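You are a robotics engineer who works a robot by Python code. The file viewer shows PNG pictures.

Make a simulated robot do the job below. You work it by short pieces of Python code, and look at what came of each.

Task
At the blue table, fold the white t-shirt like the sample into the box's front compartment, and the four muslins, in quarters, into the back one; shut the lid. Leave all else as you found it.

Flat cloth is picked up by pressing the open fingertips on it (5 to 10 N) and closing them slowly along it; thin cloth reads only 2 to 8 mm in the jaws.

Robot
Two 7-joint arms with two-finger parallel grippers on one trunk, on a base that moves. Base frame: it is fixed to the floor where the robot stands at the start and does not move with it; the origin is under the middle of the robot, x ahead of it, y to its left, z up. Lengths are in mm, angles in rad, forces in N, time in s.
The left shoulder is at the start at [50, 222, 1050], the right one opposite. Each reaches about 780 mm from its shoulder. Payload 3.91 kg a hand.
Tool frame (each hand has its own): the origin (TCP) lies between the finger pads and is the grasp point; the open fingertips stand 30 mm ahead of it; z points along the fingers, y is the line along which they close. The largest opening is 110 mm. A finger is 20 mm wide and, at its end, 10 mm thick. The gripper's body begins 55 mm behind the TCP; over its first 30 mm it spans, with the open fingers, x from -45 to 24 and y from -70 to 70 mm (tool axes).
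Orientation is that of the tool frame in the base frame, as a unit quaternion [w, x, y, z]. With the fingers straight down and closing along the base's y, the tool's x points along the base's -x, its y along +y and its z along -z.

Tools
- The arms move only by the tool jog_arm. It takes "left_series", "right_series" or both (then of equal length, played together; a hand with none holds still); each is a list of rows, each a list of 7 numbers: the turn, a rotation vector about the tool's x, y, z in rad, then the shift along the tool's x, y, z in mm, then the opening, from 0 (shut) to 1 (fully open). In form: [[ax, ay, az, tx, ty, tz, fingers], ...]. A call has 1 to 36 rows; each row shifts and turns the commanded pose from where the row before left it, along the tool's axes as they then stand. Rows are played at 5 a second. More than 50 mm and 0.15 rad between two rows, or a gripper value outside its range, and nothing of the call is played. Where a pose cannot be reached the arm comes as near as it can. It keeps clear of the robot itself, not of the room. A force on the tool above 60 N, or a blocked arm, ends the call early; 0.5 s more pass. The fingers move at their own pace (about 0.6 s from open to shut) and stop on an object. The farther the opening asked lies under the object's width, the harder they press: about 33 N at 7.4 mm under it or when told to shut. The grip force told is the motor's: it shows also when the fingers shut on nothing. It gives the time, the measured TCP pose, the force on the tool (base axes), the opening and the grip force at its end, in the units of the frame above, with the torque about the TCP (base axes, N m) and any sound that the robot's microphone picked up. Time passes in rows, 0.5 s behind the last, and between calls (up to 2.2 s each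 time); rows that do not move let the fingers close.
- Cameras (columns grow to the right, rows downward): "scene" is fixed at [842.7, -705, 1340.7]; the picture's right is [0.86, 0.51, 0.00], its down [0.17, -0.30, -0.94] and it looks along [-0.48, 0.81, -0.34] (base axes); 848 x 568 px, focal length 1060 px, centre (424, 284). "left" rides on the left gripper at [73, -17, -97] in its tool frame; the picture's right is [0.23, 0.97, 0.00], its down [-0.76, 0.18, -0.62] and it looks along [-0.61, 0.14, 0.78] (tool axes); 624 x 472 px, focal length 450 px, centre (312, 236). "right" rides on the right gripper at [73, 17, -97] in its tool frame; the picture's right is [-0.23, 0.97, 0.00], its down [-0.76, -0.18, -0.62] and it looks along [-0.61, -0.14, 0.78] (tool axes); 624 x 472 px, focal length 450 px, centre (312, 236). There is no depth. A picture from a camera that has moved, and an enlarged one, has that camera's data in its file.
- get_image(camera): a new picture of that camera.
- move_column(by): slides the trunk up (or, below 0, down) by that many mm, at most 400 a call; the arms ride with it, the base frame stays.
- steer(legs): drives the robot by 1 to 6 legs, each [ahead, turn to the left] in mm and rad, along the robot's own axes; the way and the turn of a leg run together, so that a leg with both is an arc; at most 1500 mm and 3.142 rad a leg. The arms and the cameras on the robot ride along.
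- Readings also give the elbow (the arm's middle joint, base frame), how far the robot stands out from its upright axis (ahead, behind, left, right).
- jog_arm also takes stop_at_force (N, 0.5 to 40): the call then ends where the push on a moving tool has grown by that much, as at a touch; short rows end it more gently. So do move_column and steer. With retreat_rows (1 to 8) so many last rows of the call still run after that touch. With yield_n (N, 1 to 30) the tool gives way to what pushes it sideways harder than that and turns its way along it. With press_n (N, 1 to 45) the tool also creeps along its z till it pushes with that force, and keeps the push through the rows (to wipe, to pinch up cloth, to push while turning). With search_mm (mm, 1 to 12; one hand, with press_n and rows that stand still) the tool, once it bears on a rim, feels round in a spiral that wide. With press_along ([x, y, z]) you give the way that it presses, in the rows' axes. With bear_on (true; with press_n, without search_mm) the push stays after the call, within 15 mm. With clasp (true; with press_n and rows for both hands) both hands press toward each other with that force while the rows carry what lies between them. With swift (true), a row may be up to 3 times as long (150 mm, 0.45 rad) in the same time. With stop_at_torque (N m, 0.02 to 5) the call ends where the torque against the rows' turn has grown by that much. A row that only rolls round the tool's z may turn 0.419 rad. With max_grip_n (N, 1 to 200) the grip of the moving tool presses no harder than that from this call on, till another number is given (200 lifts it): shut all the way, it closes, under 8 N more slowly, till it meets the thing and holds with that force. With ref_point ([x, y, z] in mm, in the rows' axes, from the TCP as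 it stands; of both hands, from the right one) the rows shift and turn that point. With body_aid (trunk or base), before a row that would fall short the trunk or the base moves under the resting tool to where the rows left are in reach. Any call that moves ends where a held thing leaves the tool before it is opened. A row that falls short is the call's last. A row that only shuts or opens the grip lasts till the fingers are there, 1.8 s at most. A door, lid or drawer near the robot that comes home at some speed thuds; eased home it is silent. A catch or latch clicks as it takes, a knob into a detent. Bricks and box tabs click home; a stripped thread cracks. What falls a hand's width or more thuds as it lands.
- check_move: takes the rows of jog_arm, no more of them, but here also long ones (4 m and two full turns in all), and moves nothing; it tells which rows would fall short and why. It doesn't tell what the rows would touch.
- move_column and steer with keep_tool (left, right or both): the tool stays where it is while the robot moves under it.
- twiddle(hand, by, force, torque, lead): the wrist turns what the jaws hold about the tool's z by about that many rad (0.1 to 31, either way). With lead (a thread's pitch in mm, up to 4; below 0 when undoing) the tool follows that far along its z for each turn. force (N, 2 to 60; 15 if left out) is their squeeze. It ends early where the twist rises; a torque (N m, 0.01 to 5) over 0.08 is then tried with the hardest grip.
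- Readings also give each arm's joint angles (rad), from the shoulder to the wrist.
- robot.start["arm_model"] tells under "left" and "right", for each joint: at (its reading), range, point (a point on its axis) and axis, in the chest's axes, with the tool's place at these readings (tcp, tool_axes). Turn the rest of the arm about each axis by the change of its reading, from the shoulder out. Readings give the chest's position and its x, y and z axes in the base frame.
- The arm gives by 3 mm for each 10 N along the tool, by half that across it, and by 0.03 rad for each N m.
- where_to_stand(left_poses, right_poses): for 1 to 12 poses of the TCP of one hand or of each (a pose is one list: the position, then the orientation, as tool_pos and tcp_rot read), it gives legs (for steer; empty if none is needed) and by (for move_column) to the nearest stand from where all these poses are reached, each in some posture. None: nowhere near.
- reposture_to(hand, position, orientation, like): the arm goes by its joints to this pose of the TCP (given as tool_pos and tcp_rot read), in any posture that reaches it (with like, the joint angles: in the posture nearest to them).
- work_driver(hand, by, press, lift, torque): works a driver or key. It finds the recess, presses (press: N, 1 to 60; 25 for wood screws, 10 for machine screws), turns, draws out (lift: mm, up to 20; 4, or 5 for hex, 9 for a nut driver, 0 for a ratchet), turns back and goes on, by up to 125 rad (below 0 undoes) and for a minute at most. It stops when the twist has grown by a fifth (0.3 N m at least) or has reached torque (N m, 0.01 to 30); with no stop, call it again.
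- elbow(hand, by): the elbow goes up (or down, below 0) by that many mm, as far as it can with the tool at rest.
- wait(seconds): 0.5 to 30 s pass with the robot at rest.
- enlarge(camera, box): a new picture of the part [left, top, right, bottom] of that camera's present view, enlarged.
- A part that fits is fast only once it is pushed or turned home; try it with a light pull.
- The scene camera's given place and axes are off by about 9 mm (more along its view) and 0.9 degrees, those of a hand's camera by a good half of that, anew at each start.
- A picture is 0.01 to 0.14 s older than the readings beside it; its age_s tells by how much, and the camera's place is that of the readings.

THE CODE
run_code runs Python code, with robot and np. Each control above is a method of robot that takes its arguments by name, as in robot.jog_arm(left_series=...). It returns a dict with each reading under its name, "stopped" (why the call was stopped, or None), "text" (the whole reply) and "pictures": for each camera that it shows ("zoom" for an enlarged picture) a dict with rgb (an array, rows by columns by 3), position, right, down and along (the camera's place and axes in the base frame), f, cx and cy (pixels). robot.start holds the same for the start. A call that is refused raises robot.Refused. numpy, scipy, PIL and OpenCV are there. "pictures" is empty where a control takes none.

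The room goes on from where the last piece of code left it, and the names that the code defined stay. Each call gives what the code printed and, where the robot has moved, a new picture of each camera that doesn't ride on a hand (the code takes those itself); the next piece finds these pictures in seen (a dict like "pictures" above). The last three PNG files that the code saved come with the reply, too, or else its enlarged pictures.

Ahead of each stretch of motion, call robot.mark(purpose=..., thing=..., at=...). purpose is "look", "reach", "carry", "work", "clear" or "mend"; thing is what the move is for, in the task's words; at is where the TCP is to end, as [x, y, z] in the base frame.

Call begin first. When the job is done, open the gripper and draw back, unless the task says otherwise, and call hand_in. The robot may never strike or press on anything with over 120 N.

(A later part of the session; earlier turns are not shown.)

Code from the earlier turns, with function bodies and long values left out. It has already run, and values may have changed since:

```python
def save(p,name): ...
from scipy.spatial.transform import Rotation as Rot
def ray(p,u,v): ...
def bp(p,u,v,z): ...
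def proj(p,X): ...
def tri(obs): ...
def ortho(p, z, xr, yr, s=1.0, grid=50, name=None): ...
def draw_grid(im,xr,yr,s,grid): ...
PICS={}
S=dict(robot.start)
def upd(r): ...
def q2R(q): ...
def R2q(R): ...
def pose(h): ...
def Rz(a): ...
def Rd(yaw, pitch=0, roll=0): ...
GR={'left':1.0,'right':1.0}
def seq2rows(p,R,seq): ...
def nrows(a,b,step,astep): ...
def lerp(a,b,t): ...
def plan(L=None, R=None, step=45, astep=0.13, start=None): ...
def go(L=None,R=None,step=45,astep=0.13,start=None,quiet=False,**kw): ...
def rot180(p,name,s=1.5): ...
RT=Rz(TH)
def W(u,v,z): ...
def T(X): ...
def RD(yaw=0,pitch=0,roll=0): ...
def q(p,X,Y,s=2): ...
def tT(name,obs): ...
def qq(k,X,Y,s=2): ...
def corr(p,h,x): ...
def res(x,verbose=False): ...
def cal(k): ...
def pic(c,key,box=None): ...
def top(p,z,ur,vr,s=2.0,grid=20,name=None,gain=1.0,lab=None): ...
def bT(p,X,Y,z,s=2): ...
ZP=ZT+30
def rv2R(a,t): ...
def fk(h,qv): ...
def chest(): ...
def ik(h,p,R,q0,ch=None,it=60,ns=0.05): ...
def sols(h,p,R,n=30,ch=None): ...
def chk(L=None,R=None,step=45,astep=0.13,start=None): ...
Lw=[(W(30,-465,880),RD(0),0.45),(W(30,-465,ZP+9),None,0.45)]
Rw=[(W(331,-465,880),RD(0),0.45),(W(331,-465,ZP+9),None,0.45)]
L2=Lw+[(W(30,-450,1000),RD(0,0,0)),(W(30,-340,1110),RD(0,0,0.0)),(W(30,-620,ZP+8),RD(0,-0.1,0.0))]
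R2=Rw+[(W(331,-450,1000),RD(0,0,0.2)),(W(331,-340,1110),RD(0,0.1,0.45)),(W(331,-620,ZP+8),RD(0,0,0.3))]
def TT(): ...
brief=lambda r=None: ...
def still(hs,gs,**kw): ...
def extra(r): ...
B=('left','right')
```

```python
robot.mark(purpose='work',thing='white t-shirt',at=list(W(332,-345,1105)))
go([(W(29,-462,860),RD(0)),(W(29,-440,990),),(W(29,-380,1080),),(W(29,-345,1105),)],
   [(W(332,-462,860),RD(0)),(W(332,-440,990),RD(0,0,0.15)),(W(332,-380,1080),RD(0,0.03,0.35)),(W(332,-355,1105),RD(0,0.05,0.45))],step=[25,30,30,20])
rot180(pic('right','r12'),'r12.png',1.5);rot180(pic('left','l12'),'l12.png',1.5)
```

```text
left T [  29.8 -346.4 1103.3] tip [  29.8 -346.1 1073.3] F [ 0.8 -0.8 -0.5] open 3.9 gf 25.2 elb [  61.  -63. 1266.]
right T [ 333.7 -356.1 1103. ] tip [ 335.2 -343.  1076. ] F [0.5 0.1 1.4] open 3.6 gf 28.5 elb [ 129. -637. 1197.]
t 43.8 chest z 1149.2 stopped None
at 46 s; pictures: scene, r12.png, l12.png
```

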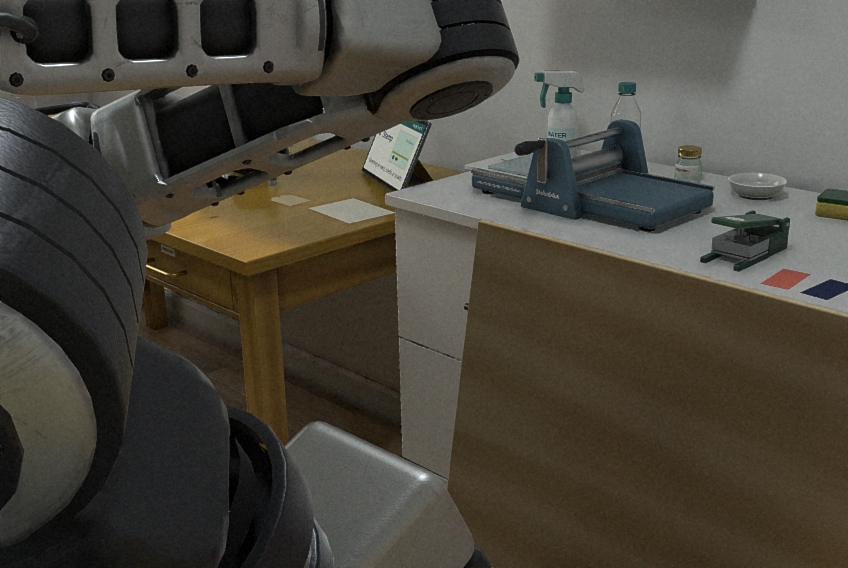

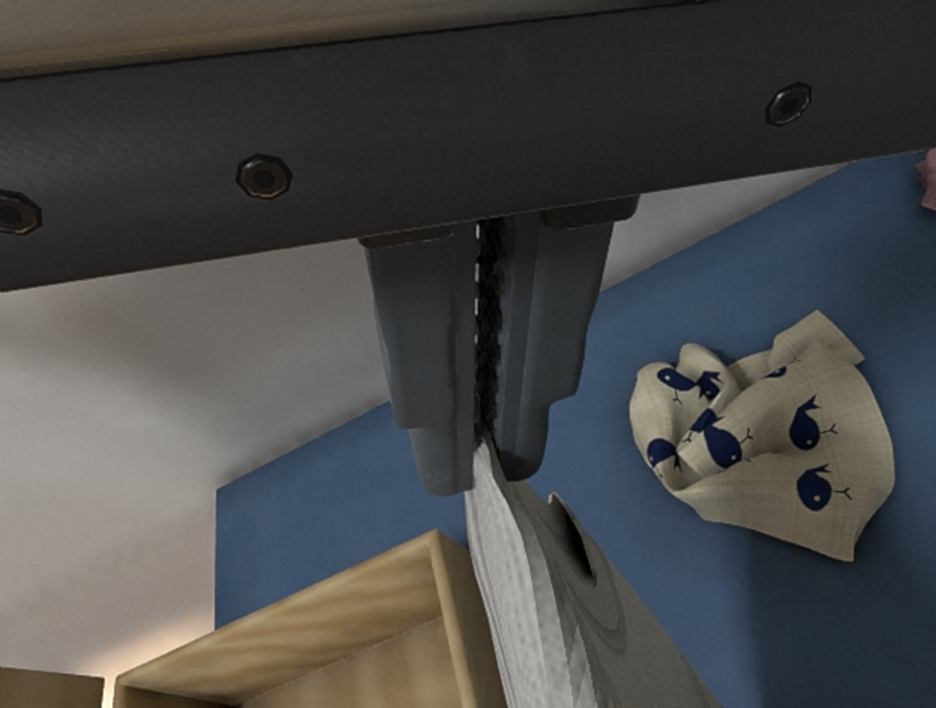

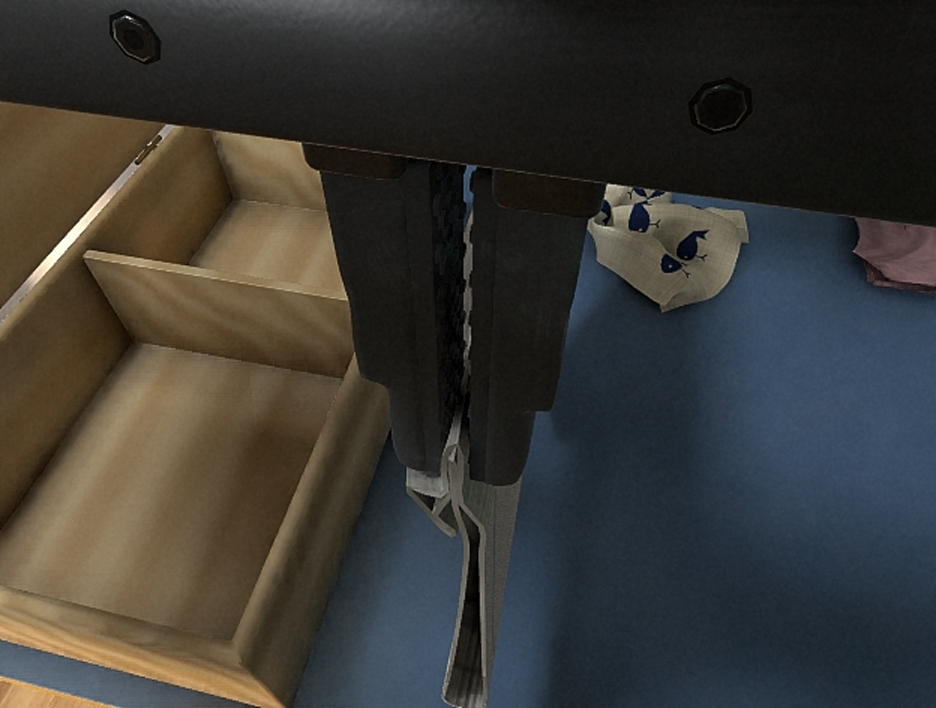

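```python
def tip(u,v,z,R,g=None): return (W(u,v,z)-30*R[:,2],R,g)
for rl,pl_ in[(0.5,-0.15),(0.3,-0.15),(0.15,-0.1)]:
    Lw=[tip(29,-365,1052,RD(0,0,0.05)),tip(29,-490,925,RD(0,pl_/2,rl/2)),tip(29,-585,830,RD(0,pl_,rl)),tip(29,-620,793,RD(0,pl_,rl))]
    Rw=[tip(333,-365,1052,RD(0,0.05,0.45)),tip(333,-490,925,RD(0,0,0.45)),tip(333,-585,830,RD(0,0,0.5)),tip(333,-620,793,RD(0,0,0.5))]
    if chk(Lw,Rw,step=25): print(rl);break
```

```text
chk 19 left hand would fall short: row 14, 15, 16, 17, 18, 19 (row 14: joint 2, 6 at its end (1 is at the shoulder); short by 6.0 mm and 0.017 rad; no clear posture reaches the last pose from here; it does with the tool turned by [-0.506, 0.087, 0.07] rad about the base axes; with body_aid the robot looks for a place from which the rows are in reach)
left [(1, (29.0, -356.0, 1093.0)), (2, (29.0, -366.0, 1082.0)), (3, (29.0, -383.0, 1066.0)), (4, (30.0, -399.0, 1050.0)), (5, (30.0, -416.0, 1034.0)), (6, (30.0, -432.0, 1018.0)), (7, (30.0, -448.0, 1002.0)), (8, (31.0, -465.0, 986.0)), (9, (31.0, -481.0, 970.0)), (10, (31.0, -497.0, 954.0)), (11, (32.0, -514.0, 938.0)), (12, (32.0, -531.0, 921.0)), (13, (32.0, -548.0, 905.0)), (14, (33.0, -565.0, 889.0)), (15, (33.0, -582.0, 872.0)), (16, (33.0, -599.0, 856.0)), (17, (33.0, -611.0, 844.0)), (18, (33.0, -623.0, 831.0)), (19, (33.0, -634.0, 819.0))]
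right [(1, (333.0, -367.0, 1091.0)), (2, (332.0, -378.0, 1079.0)), (3, (332.0, -394.0, 1063.0)), (4, (332.0, -409.0, 1047.0)), (5, (332.0, -425.0, 1031.0)), (6, (332.0, -441.0, 1015.0)), (7, (332.0, -456.0, 1000.0)), (8, (333.0, -472.0, 984.0)), (9, (333.0, -487.0, 968.0)), (10, (333.0, -503.0, 952.0)), (11, (333.0, -519.0, 936.0)), (12, (333.0, -535.0, 920.0)), (13, (333.0, -551.0, 904.0)), (14, (333.0, -567.0, 888.0)), (15, (333.0, -583.0, 872.0)), (16, (333.0, -599.0, 856.0)), (17, (333.0, -611.0, 844.0)), (18, (333.0, -623.0, 832.0)), (19, (333.0, -634.0, 819.0))]
chk 19 left hand would fall short: row 16, 17, 18, 19 (row 16: joint 2 at its end (1 is at the shoulder); short by 15.0 mm and 0.017 rad; no clear posture reaches the last pose from here; it does with the tool turned by [-0.506, 0.105, 0.07] rad about the base axes; with body_aid the robot looks for a place from which the rows are in reach)
left [(1, (29.0, -356.0, 1093.0)), (2, (29.0, -366.0, 1082.0)), (3, (29.0, -382.0, 1066.0)), (4, (30.0, -398.0, 1050.0)), (5, (30.0, -414.0, 1034.0)), (6, (30.0, -430.0, 1018.0)), (7, (30.0, -446.0, 1002.0)), (8, (31.0, -462.0, 986.0)), (9, (31.0, -478.0, 971.0)), (10, (31.0, -494.0, 955.0)), (11, (32.0, -511.0, 939.0)), (12, (32.0, -528.0, 922.0)), (13, (32.0, -544.0, 906.0)), (14, (33.0, -561.0, 890.0)), (15, (33.0, -577.0, 874.0)), (16, (33.0, -594.0, 858.0)), (17, (33.0, -605.0, 846.0)), (18, (33.0, -617.0, 834.0)), (19, (33.0, -629.0, 821.0))]
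right [(1, (333.0, -367.0, 1091.0)), (2, (332.0, -378.0, 1079.0)), (3, (332.0, -394.0, 1063.0)), (4, (332.0, -409.0, 1047.0)), (5, (332.0, -425.0, 1031.0)), (6, (332.0, -441.0, 1015.0)), (7, (332.0, -456.0, 1000.0)), (8, (333.0, -472.0, 984.0)), (9, (333.0, -487.0, 968.0)), (10, (333.0, -503.0, 952.0)), (11, (333.0, -519.0, 936.0)), (12, (333.0, -535.0, 920.0)), (13, (333.0, -551.0, 904.0)), (14, (333.0, -567.0, 888.0)), (15, (333.0, -583.0, 872.0)), (16, (333.0, -599.0, 856.0)), (17, (333.0, -611.0, 844.0)), (18, (333.0, -623.0, 832.0)), (19, (333.0, -634.0, 819.0))]
chk 19 left hand would fall short: row 18, 19 (row 18: the arm would meet the robot's body; short by 10.0 mm and 0.0 rad; no clear posture reaches the last pose from here; it does with the tool turned by [-0.244, 0.07, 0.035] rad about the base axes; with body_aid the robot looks for a place from which the rows are in reach)
left [(1, (29.0, -356.0, 1093.0)), (2, (29.0, -366.0, 1082.0)), (3, (29.0, -382.0, 1066.0)), (4, (29.0, -398.0, 1050.0)), (5, (30.0, -414.0, 1034.0)), (6, (30.0, -429.0, 1018.0)), (7, (30.0, -445.0, 1003.0)), (8, (30.0, -461.0, 987.0)), (9, (30.0, -477.0, 971.0)), (10, (30.0, -492.0, 955.0)), (11, (31.0, -508.0, 939.0)), (12, (31.0, -525.0, 923.0)), (13, (31.0, -541.0, 907.0)), (14, (31.0, -557.0, 891.0)), (15, (32.0, -573.0, 875.0)), (16, (32.0, -589.0, 860.0)), (17, (32.0, -601.0, 847.0)), (18, (32.0, -613.0, 835.0)), (19, (32.0, -624.0, 823.0))]
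right [(1, (333.0, -367.0, 1091.0)), (2, (332.0, -378.0, 1079.0)), (3, (332.0, -394.0, 1063.0)), (4, (332.0, -409.0, 1047.0)), (5, (332.0, -425.0, 1031.0)), (6, (332.0, -441.0, 1015.0)), (7, (332.0, -456.0, 1000.0)), (8, (333.0, -472.0, 984.0)), (9, (333.0, -487.0, 968.0)), (10, (333.0, -503.0, 952.0)), (11, (333.0, -519.0, 936.0)), (12, (333.0, -535.0, 920.0)), (13, (333.0, -551.0, 904.0)), (14, (333.0, -567.0, 888.0)), (15, (333.0, -583.0, 872.0)), (16, (333.0, -599.0, 856.0)), (17, (333.0, -611.0, 844.0)), (18, (333.0, -623.0, 832.0)), (19, (333.0, -634.0, 819.0))]
at 46 s; pictures: scene
```

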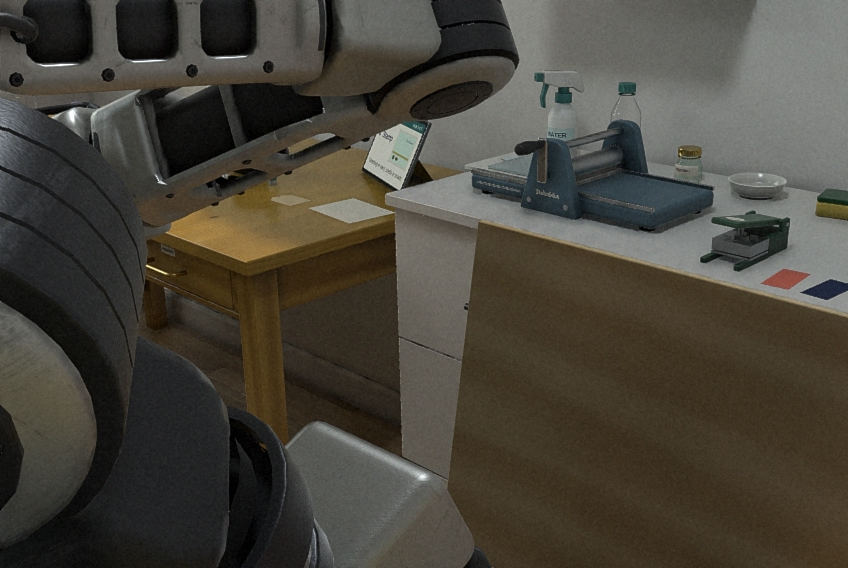

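```python
Lw=[tip(29,-363,1052,RD(0,0,0.0)),tip(29,-488,925,RD(0,-0.08,0)),tip(29,-583,830,RD(0,-0.12,0)),tip(29,-620,792,RD(0,-0.12,0))]
Rw=[tip(333,-363,1052,RD(0,0.05,0.45)),tip(333,-488,925,RD(0,0,0.45)),tip(333,-583,830,RD(0,0,0.45)),tip(333,-617,793,RD(0,0,0.45))]
if chk(Lw,Rw,step=25):
    robot.mark(purpose='work',thing='white t-shirt',at=list(Rw[-1][0]))
    go(Lw,Rw,step=[15,25,25,18])
    rot180(pic('right','r13'),'r13.png',1.5);rot180(pic('left','l13'),'l13.png',1.5)
```

```text
chk 19 every row is in reach
left T [  31.4 -620.2  822.7] tip [  27.7 -620.4  792.9] F [1.8 1.  1.1] open 3.9 gf 25.0 elb [  92. -344. 1088.]
right T [ 333.6 -630.8  819.2] tip [ 333.5 -617.8  792.2] F [-1.1  1.7  2.1] open 3.6 gf 29.1 elb [  73. -813. 1059.]
t 50.0 chest z 1150.4 stopped None
at 50 s; pictures: scene, r13.png, l13.png
```

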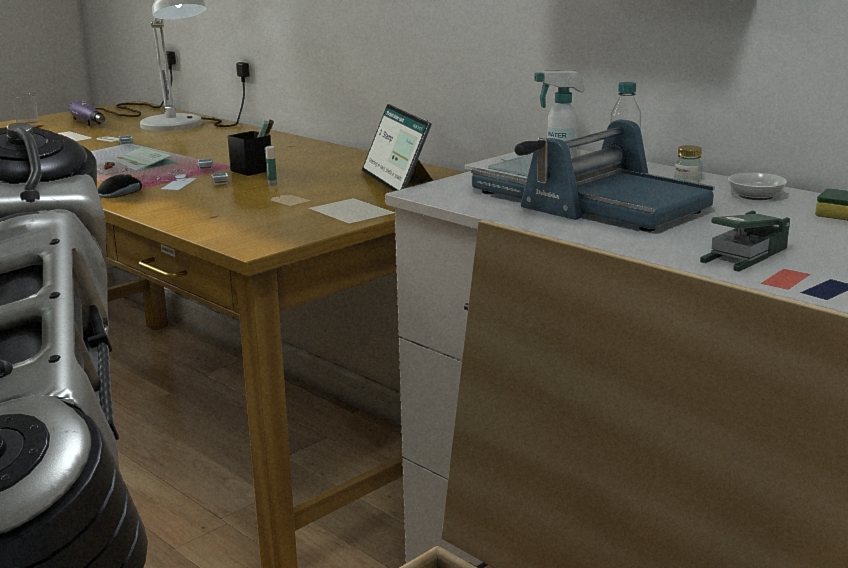

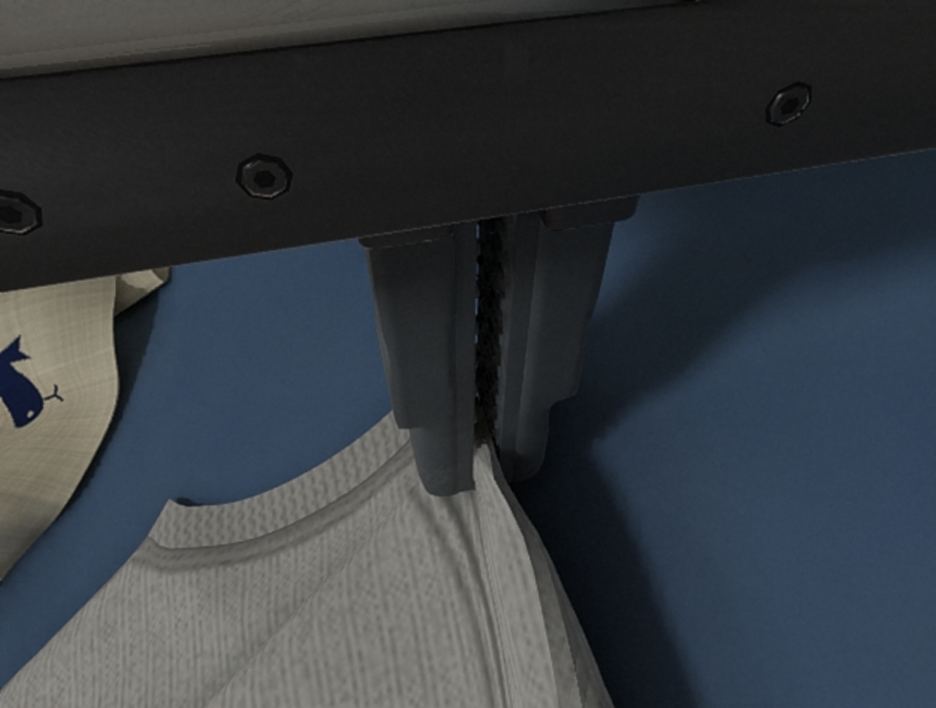

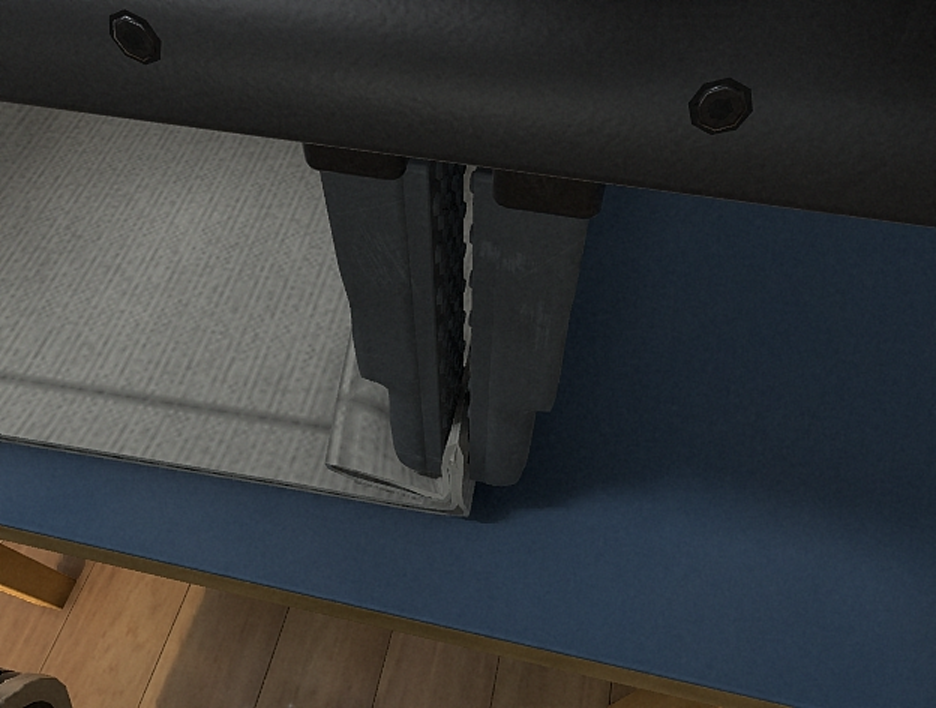

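```python
robot.mark(purpose='clear',thing='white t-shirt',at=list(W(333,-630,880)))
Lw=[(W(31,-620,826),None,0.2),(W(31,-620,830),None,0.4),(W(31,-612,885),None,0.7),(W(20,-470,1020),RD(-0.15,0,0),0.9)]
Rw=[(W(333,-632,822),None,0.2),(W(333,-634,828),None,0.4),(W(333,-640,885),None,0.7),(W(250,-520,1060),RD(0.45,-0.25,0),0.9)]
if chk(Lw,Rw,step=[20,20,30,45]):
    go(Lw,Rw,step=[20,20,30,45])
    rot180(pic('right','r14'),'r14.png',1.5);rot180(pic('left','l14'),'l14.png',1.5)
    top(PICS['l14'],784,(-20,440),(-720,-240),2,name='o2.png',gain=1.3)
```

```text
chk 10 every row is in reach
left T [  19.9 -470.9 1020.1] tip [  20.  -470.9  990.1] F [-0.4  0.4 -0.7] open 98.7 gf 0.0 elb [ 124. -201. 1208.]
right T [ 250.  -520.3 1060.3] tip [ 243.2 -523.6 1031.3] F [ 0.2 -0.8  2.7] open 99.1 gf 0.1 elb [ 116. -727. 1220.]
t 52.5 chest z 1149.9 stopped None
at 52 s; pictures: scene, r14.png, l14.png, o2.png
```

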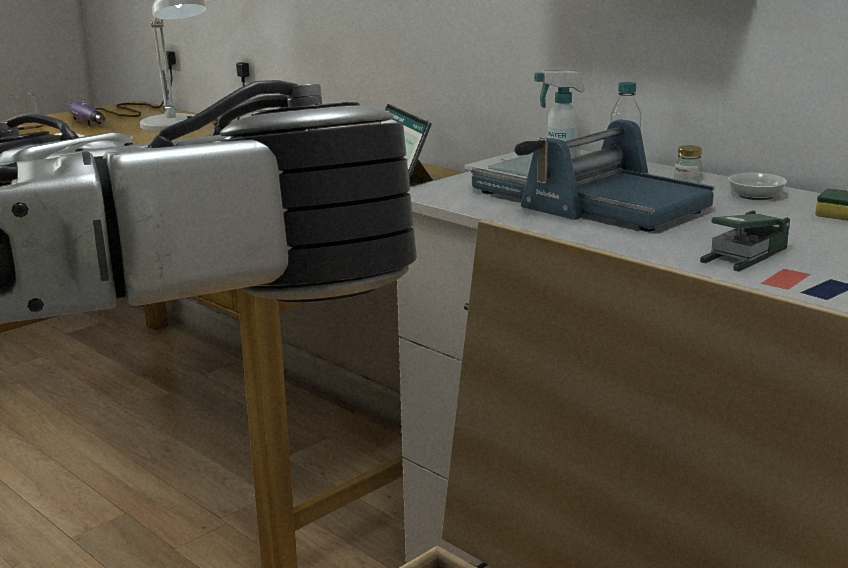

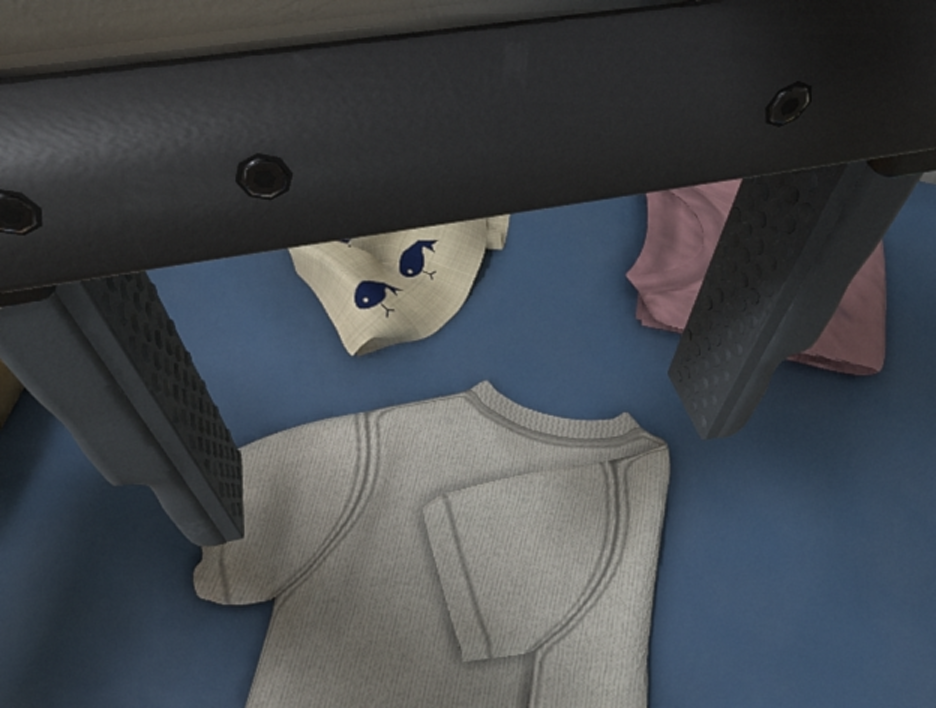

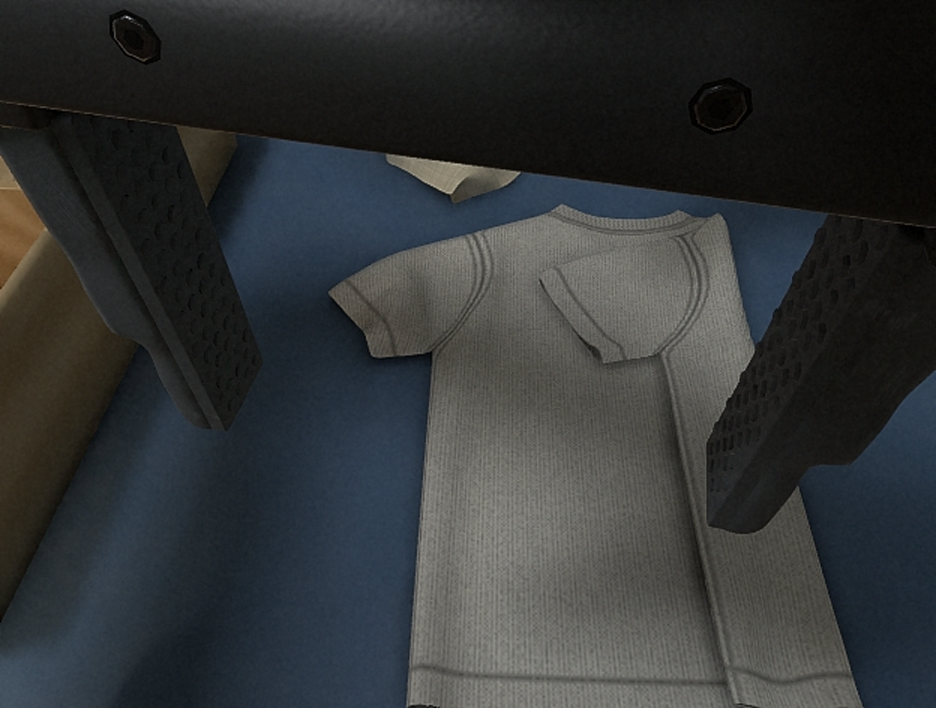

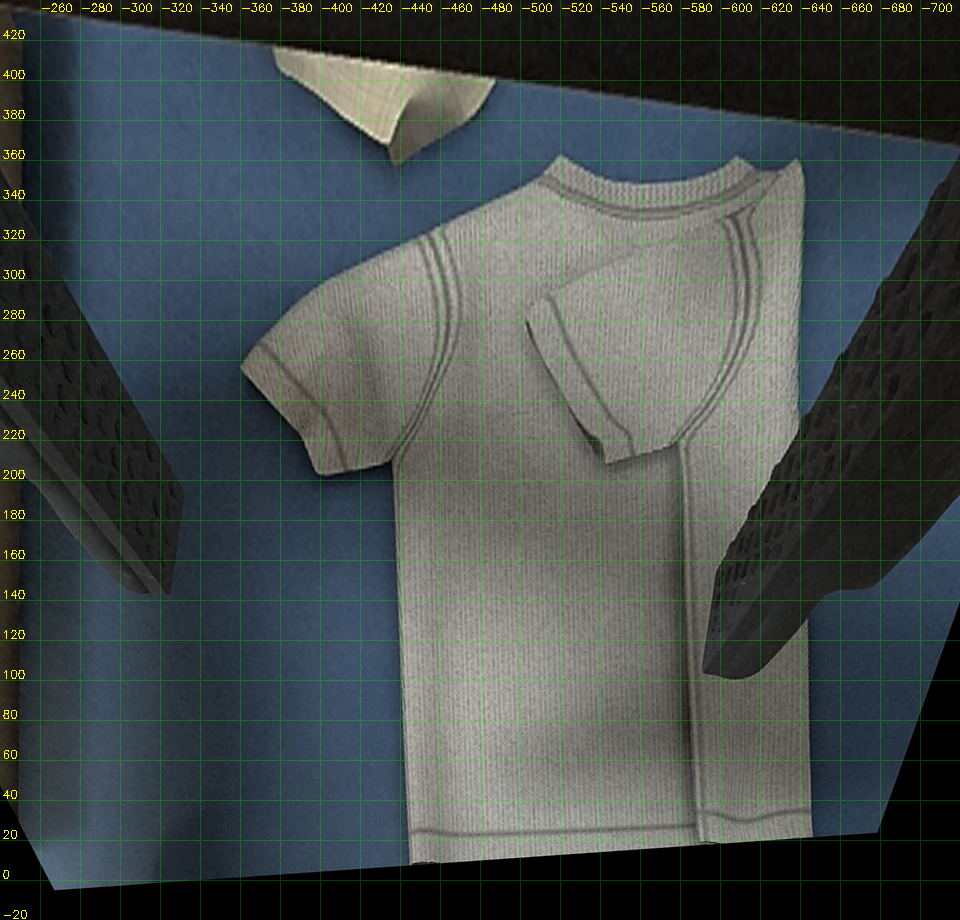

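```python
def pinch(spec,press=7,npre=5,nclose=6):
    # spec: hand -> (opening mm, side) ; side = +1/-1: the finger on that side of tool y stays still, 0: both move
    rows={}
    for h,(op,side) in spec.items():
        rr=[[0,0,0,0,0,0,op/110]]*npre
        sh=side*(op-4)/2/nclose
        for i in range(nclose):
            g=(op-(op-4)*(i+1)/nclose)/110 if i<nclose-1 else 0
            rr=rr+[[0,0,0,0,float(sh),0,float(g)]]
        rows[h+'_series']=rr+[[0,0,0,0,0,0,0]]*2;GR[h]=0
    r=upd(robot.jog_arm(**rows,press_n=press));extra(r);TT();return r
def two(k,s=1.5):
    rot180(pic('right','r'+k),'r.png',s);rot180(pic('left','l'+k),'l.png',s)
print(tri([q(PICS['r14'],196,585,1.5),q(PICS['l14'],371,357,1.5)]))
Rp=RD(0,0,-0.04)
Lw=[tip(22,-449,850,Rp,42/110),tip(22,-449,790,Rp,42/110)]
Rw=[tip(258,-380,860,Rp,50/110),tip(258,-380,792,Rp,50/110)]
if chk(Lw,Rw,step=[45,25]):
    robot.mark(purpose='reach',thing='white t-shirt',at=list(Rw[-1][0]))
    go(Lw,Rw,step=[45,25]);two('15')
```

```text
(array([ 591.04, -540.27,  780.43]), [array([-3.8, -1.5]), array([3.2, 1.2])])
chk 8 every row is in reach
left T [  20.7 -446.6  819.2] tip [  20.7 -447.7  789.2] F [-0.6  0.6  0.4] open 41.7 gf 0.0 elb [ 123. -183. 1093.]
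right T [ 258.4 -376.4  822.5] tip [ 258.4 -377.4  792.5] F [ 1.9 -0.3  2.3] open 50.4 gf 0.2 elb [ 126. -610. 1102.]
t 54.6 chest z 1149.1 stopped None
at 55 s; pictures: scene, r.png, l.png
```

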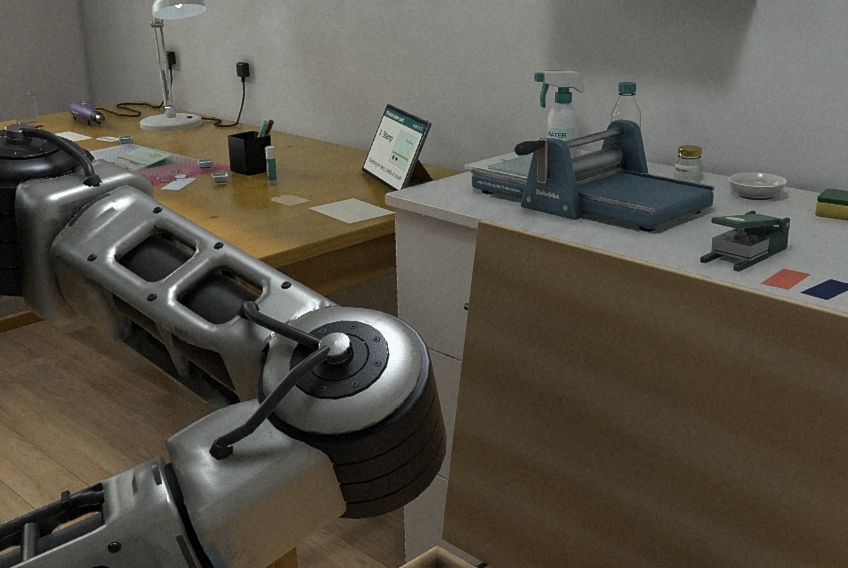

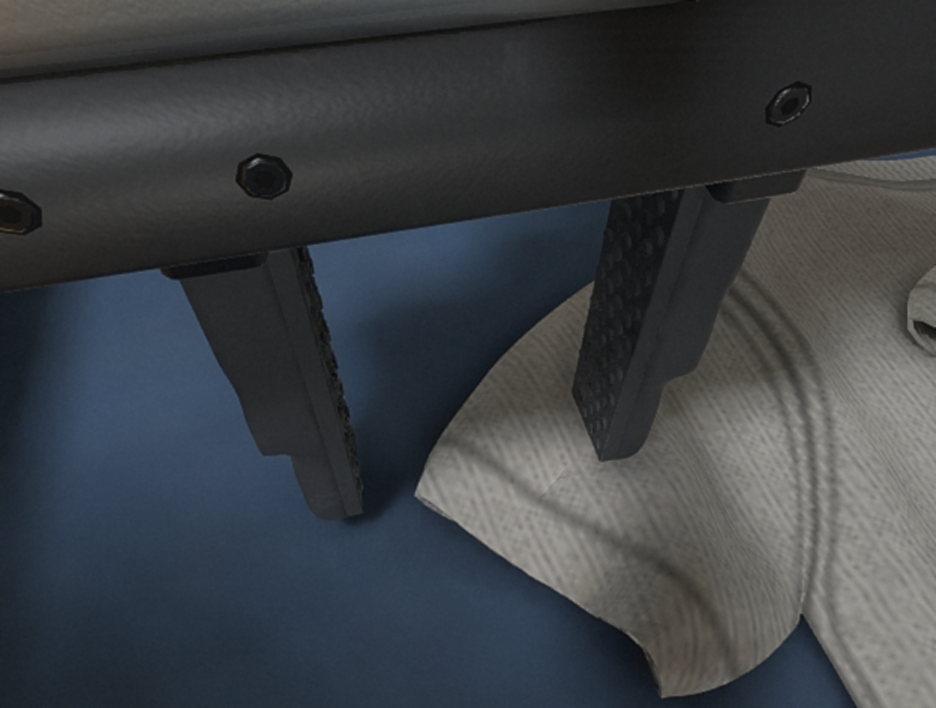

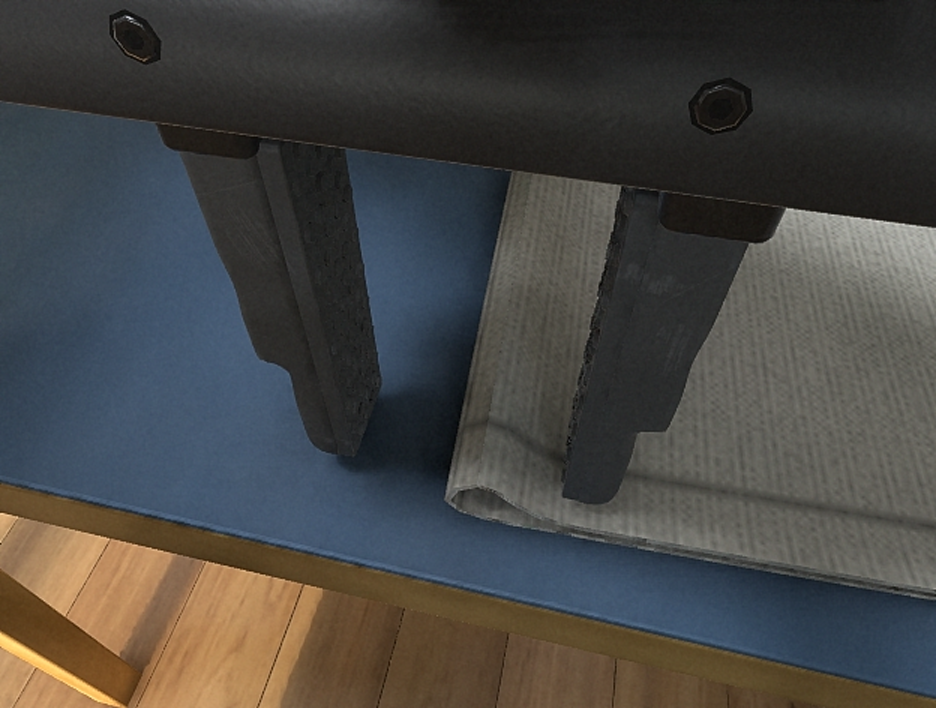

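```python
robot.mark(purpose='work',thing='white t-shirt',at=list(W(258,-400,812)))
pinch({'left':(42,-1),'right':(50,-1)},npre=7);two('16')
```

```text
left T [  20.6 -466.   812.4] tip [  20.5 -467.2  782.4] F [0.  2.6 5.3] open 2.9 gf 14.8 elb [ 122. -200. 1084.]
right T [ 258.7 -399.5  811.9] tip [ 258.9 -400.6  781.9] F [0.2 1.7 7.7] open 3.1 gf 13.3 elb [ 128. -633. 1097.]
t 58.0 chest z 1149.1 stopped None
at 58 s; pictures: scene, r.png, l.png
```

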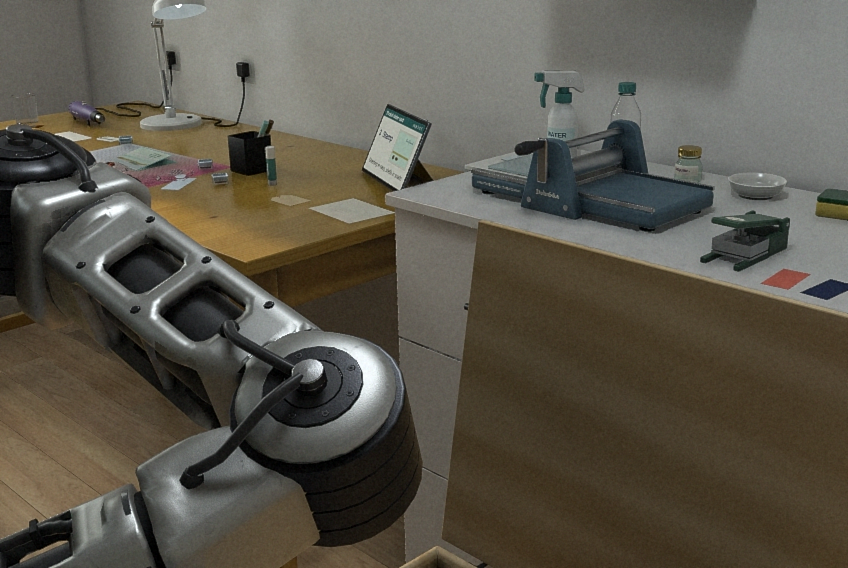

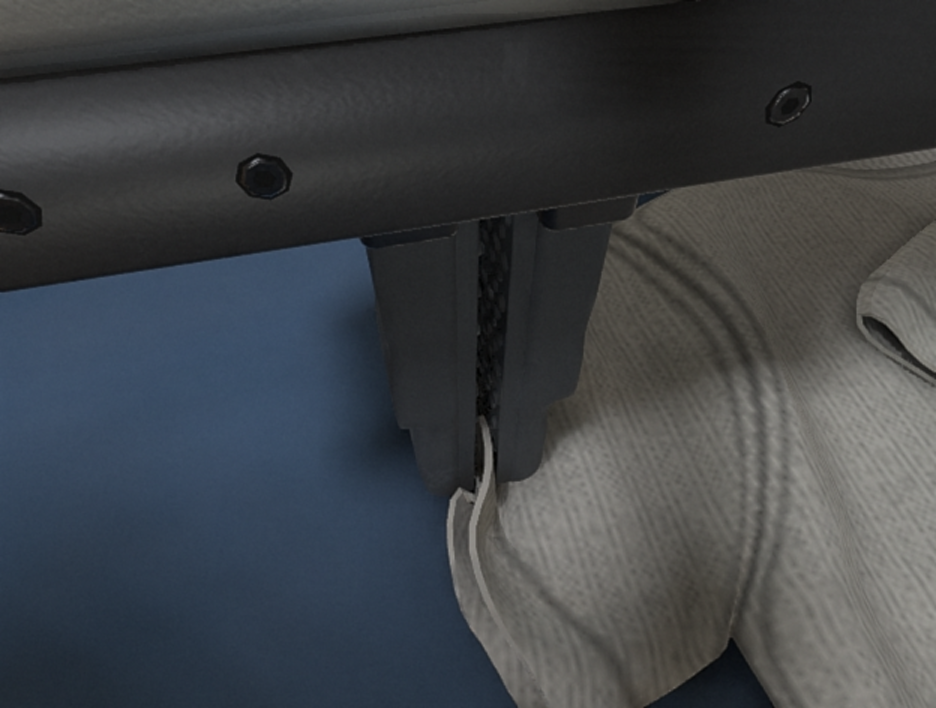

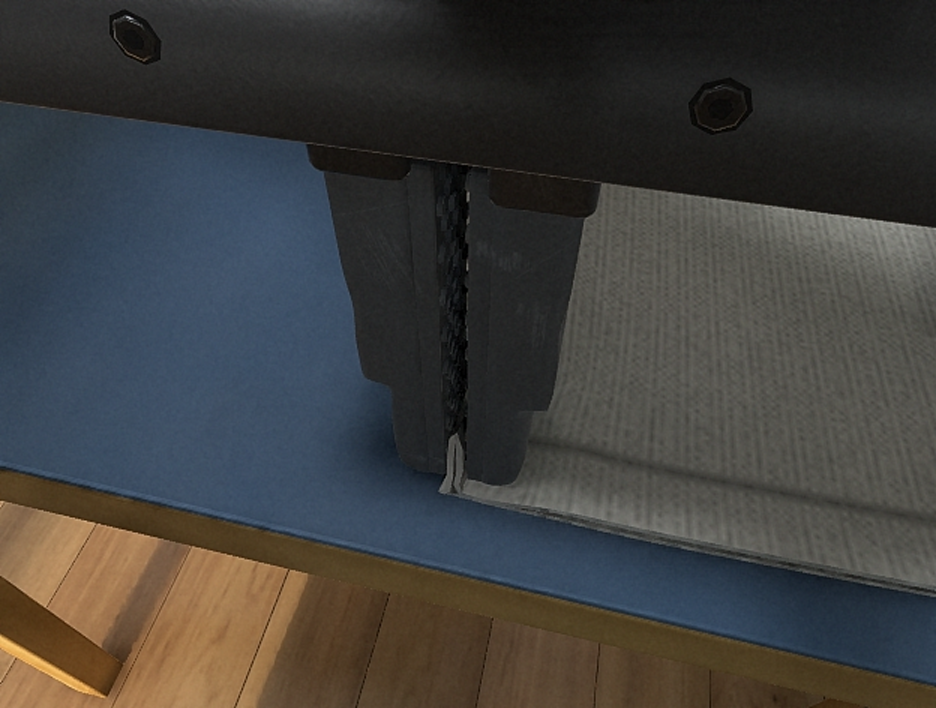

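```python
def tipT(h):
    p,R=pose(h);return T(p+30*R[:,2])
def arc(h,end,R1,hk=0.75,n=10,R0=None,start=None,g=0):
    s=tipT(h) if start is None else np.array(start,float);e=np.array(end,float);R0=pose(h)[1] if R0 is None else R0
    a=np.linalg.norm((e-s)[:2])/2;out=[]
    rv=Rot.from_matrix(R0.T@R1).as_rotvec()
    for i in range(1,n+1):
        th=np.pi*i/n;f=(1-np.cos(th))/2
        P=s+(e-s)*f;P[2]+=hk*a*np.sin(th)
        out.append(tip(*P,R0@Rot.from_rotvec(rv*i/n).as_matrix(),g))
    return out
Lw=arc('left',(21,-531,796),RD(0,0,0.35),0.85,12);Rw=arc('right',(262,-585,801),RD(0,0,0.55),0.72,12)
if chk(Lw,Rw):
    robot.mark(purpose='work',thing='white t-shirt',at=list(Rw[-1][0]))
    go(Lw,Rw);two('17')
```

```text
chk 12 every row is in reach
left T [  21.  -541.9  822.4] tip [  21.1 -531.4  794.3] F [-1.7  0.3  1.5] open 2.9 gf 14.8 elb [  93. -342. 1086.]
right T [ 261.7 -601.5  823.8] tip [ 261.7 -585.9  798.2] F [0.9 0.2 2.5] open 3.1 gf 13.3 elb [  42. -861. 1080.]
t 60.9 chest z 1149.5 stopped None
at 61 s; pictures: scene, r.png, l.png
```

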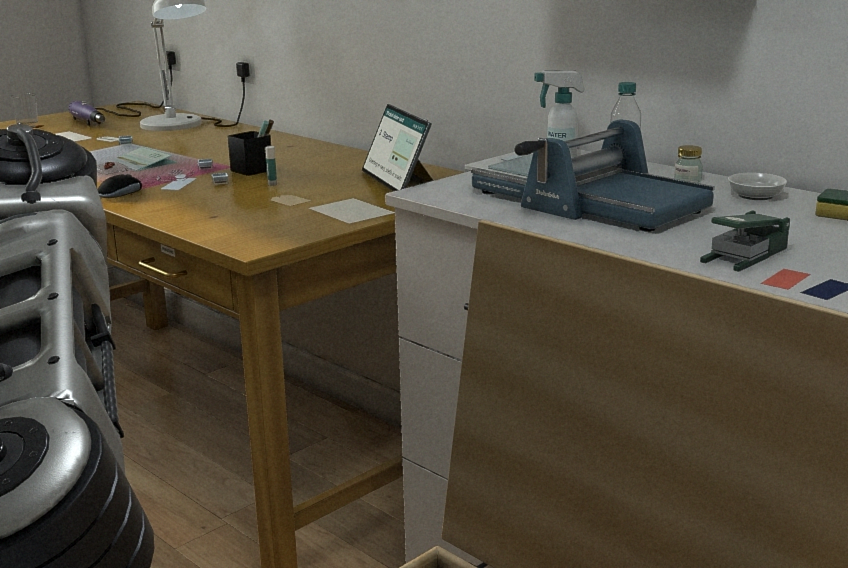

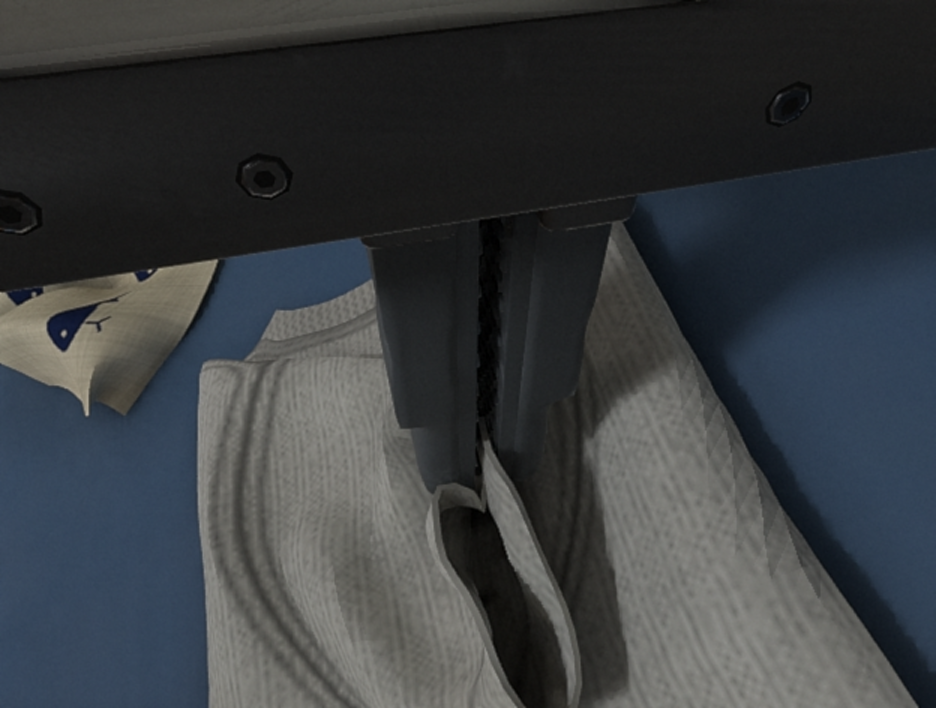

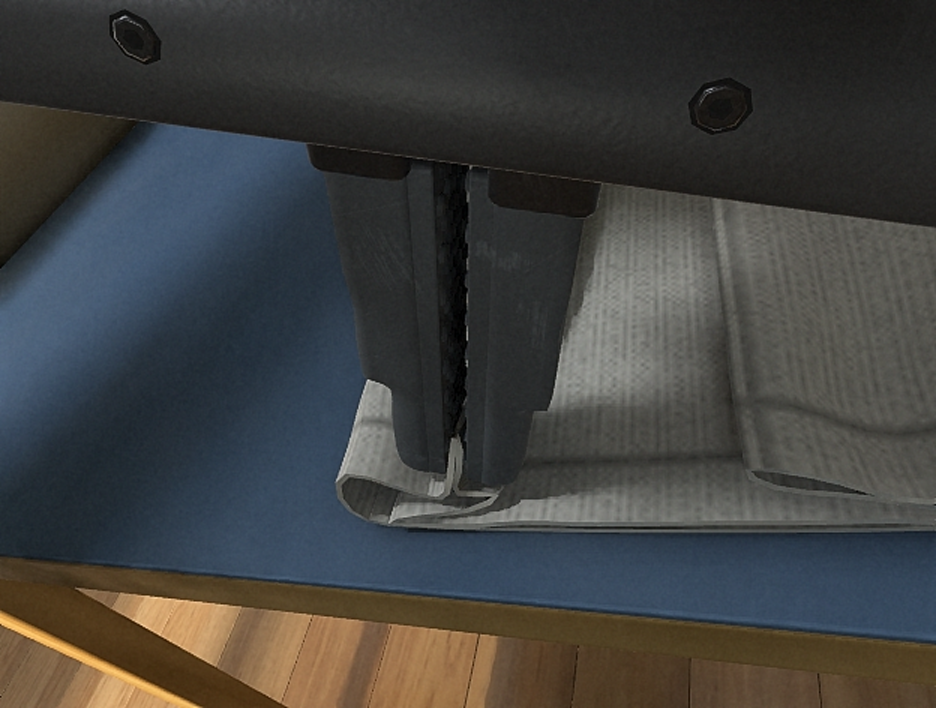

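```python
l=PICS['l17'];r_=PICS['r17']
print('L fold edge',bT(l,337,488,788,1.5),'first flap edge',bT(l,750,472,790,1.5),'hem',bT(l,600,528,781,1.5))
print('R: fold top',bT(r_,200,365,790,1.5),bT(r_,207,690,790,1.5),'right edge',bT(r_,622,228,790,1.5),bT(r_,915,700,788,1.5),'collar',bT(r_,275,310,783,1.5))
```

```text
L fold edge [  12.18 -497.77  788.  ] first flap edge [  16.06 -586.41  790.  ] hem [   8.34 -557.92  781.  ]
R: fold top [ 350.25 -488.23  790.  ] [ 241.08 -491.82  790.  ] right edge [ 303.71 -635.46  790.  ] [ 193.04 -638.24  788.  ] collar [ 361.46 -517.77  783.  ]
at 61 s; pictures: none, as the robot has not moved
```

```python
def rel(h,dz,dy=0,g=None):
    p,R=pose(h);return (p+R[:,2]*dz+R[:,1]*dy,R,g)
HP=np.pi/2
Lw=[rel('left',-3,3,0.15),rel('left',-14,5,0.28),rel('left',-50,5,0.4),(W(120,-460,960),RD(-0.7,0,0),0.8),(W(270,-430,980),RD(-1.3,0.1,0),0.8)]
Rw=[rel('right',-3,4,0.15),rel('right',-14,6,0.28),rel('right',-50,6,0.4),(W(280,-650,940),RD(0.7,0,0),0.8),(W(290,-680,980),RD(1.3,0.1,0),0.8)]
if chk(Lw,Rw,step=[20,20,30,45,45]):
    robot.mark(purpose='reach',thing='white t-shirt',at=list(W(345,-625,812)))
    go(Lw,Rw,step=[20,20,30,45,45]);two('18')
    top(PICS['l18'],788,(-20,440),(-720,-400),2,name='o2.png',gain=1.3)
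```

```text
chk 16 every row is in reach
left T [ 269.9 -429.1  978.9] tip [ 270.6 -432.1  949.1] F [-1.8  1.4 -0.3] open 87.9 gf 0.1 elb [ 125. -159. 1148.]
right T [ 289.6 -679.8  980.8] tip [ 290.4 -676.8  951. ] F [ 0.9 -1.2  0.4] open 88.1 gf 0.0 elb [  49. -865. 1167.]
t 64.8 chest z 1149.4 stopped None
at 65 s; pictures: scene, r.png, l.png, o2.png
```

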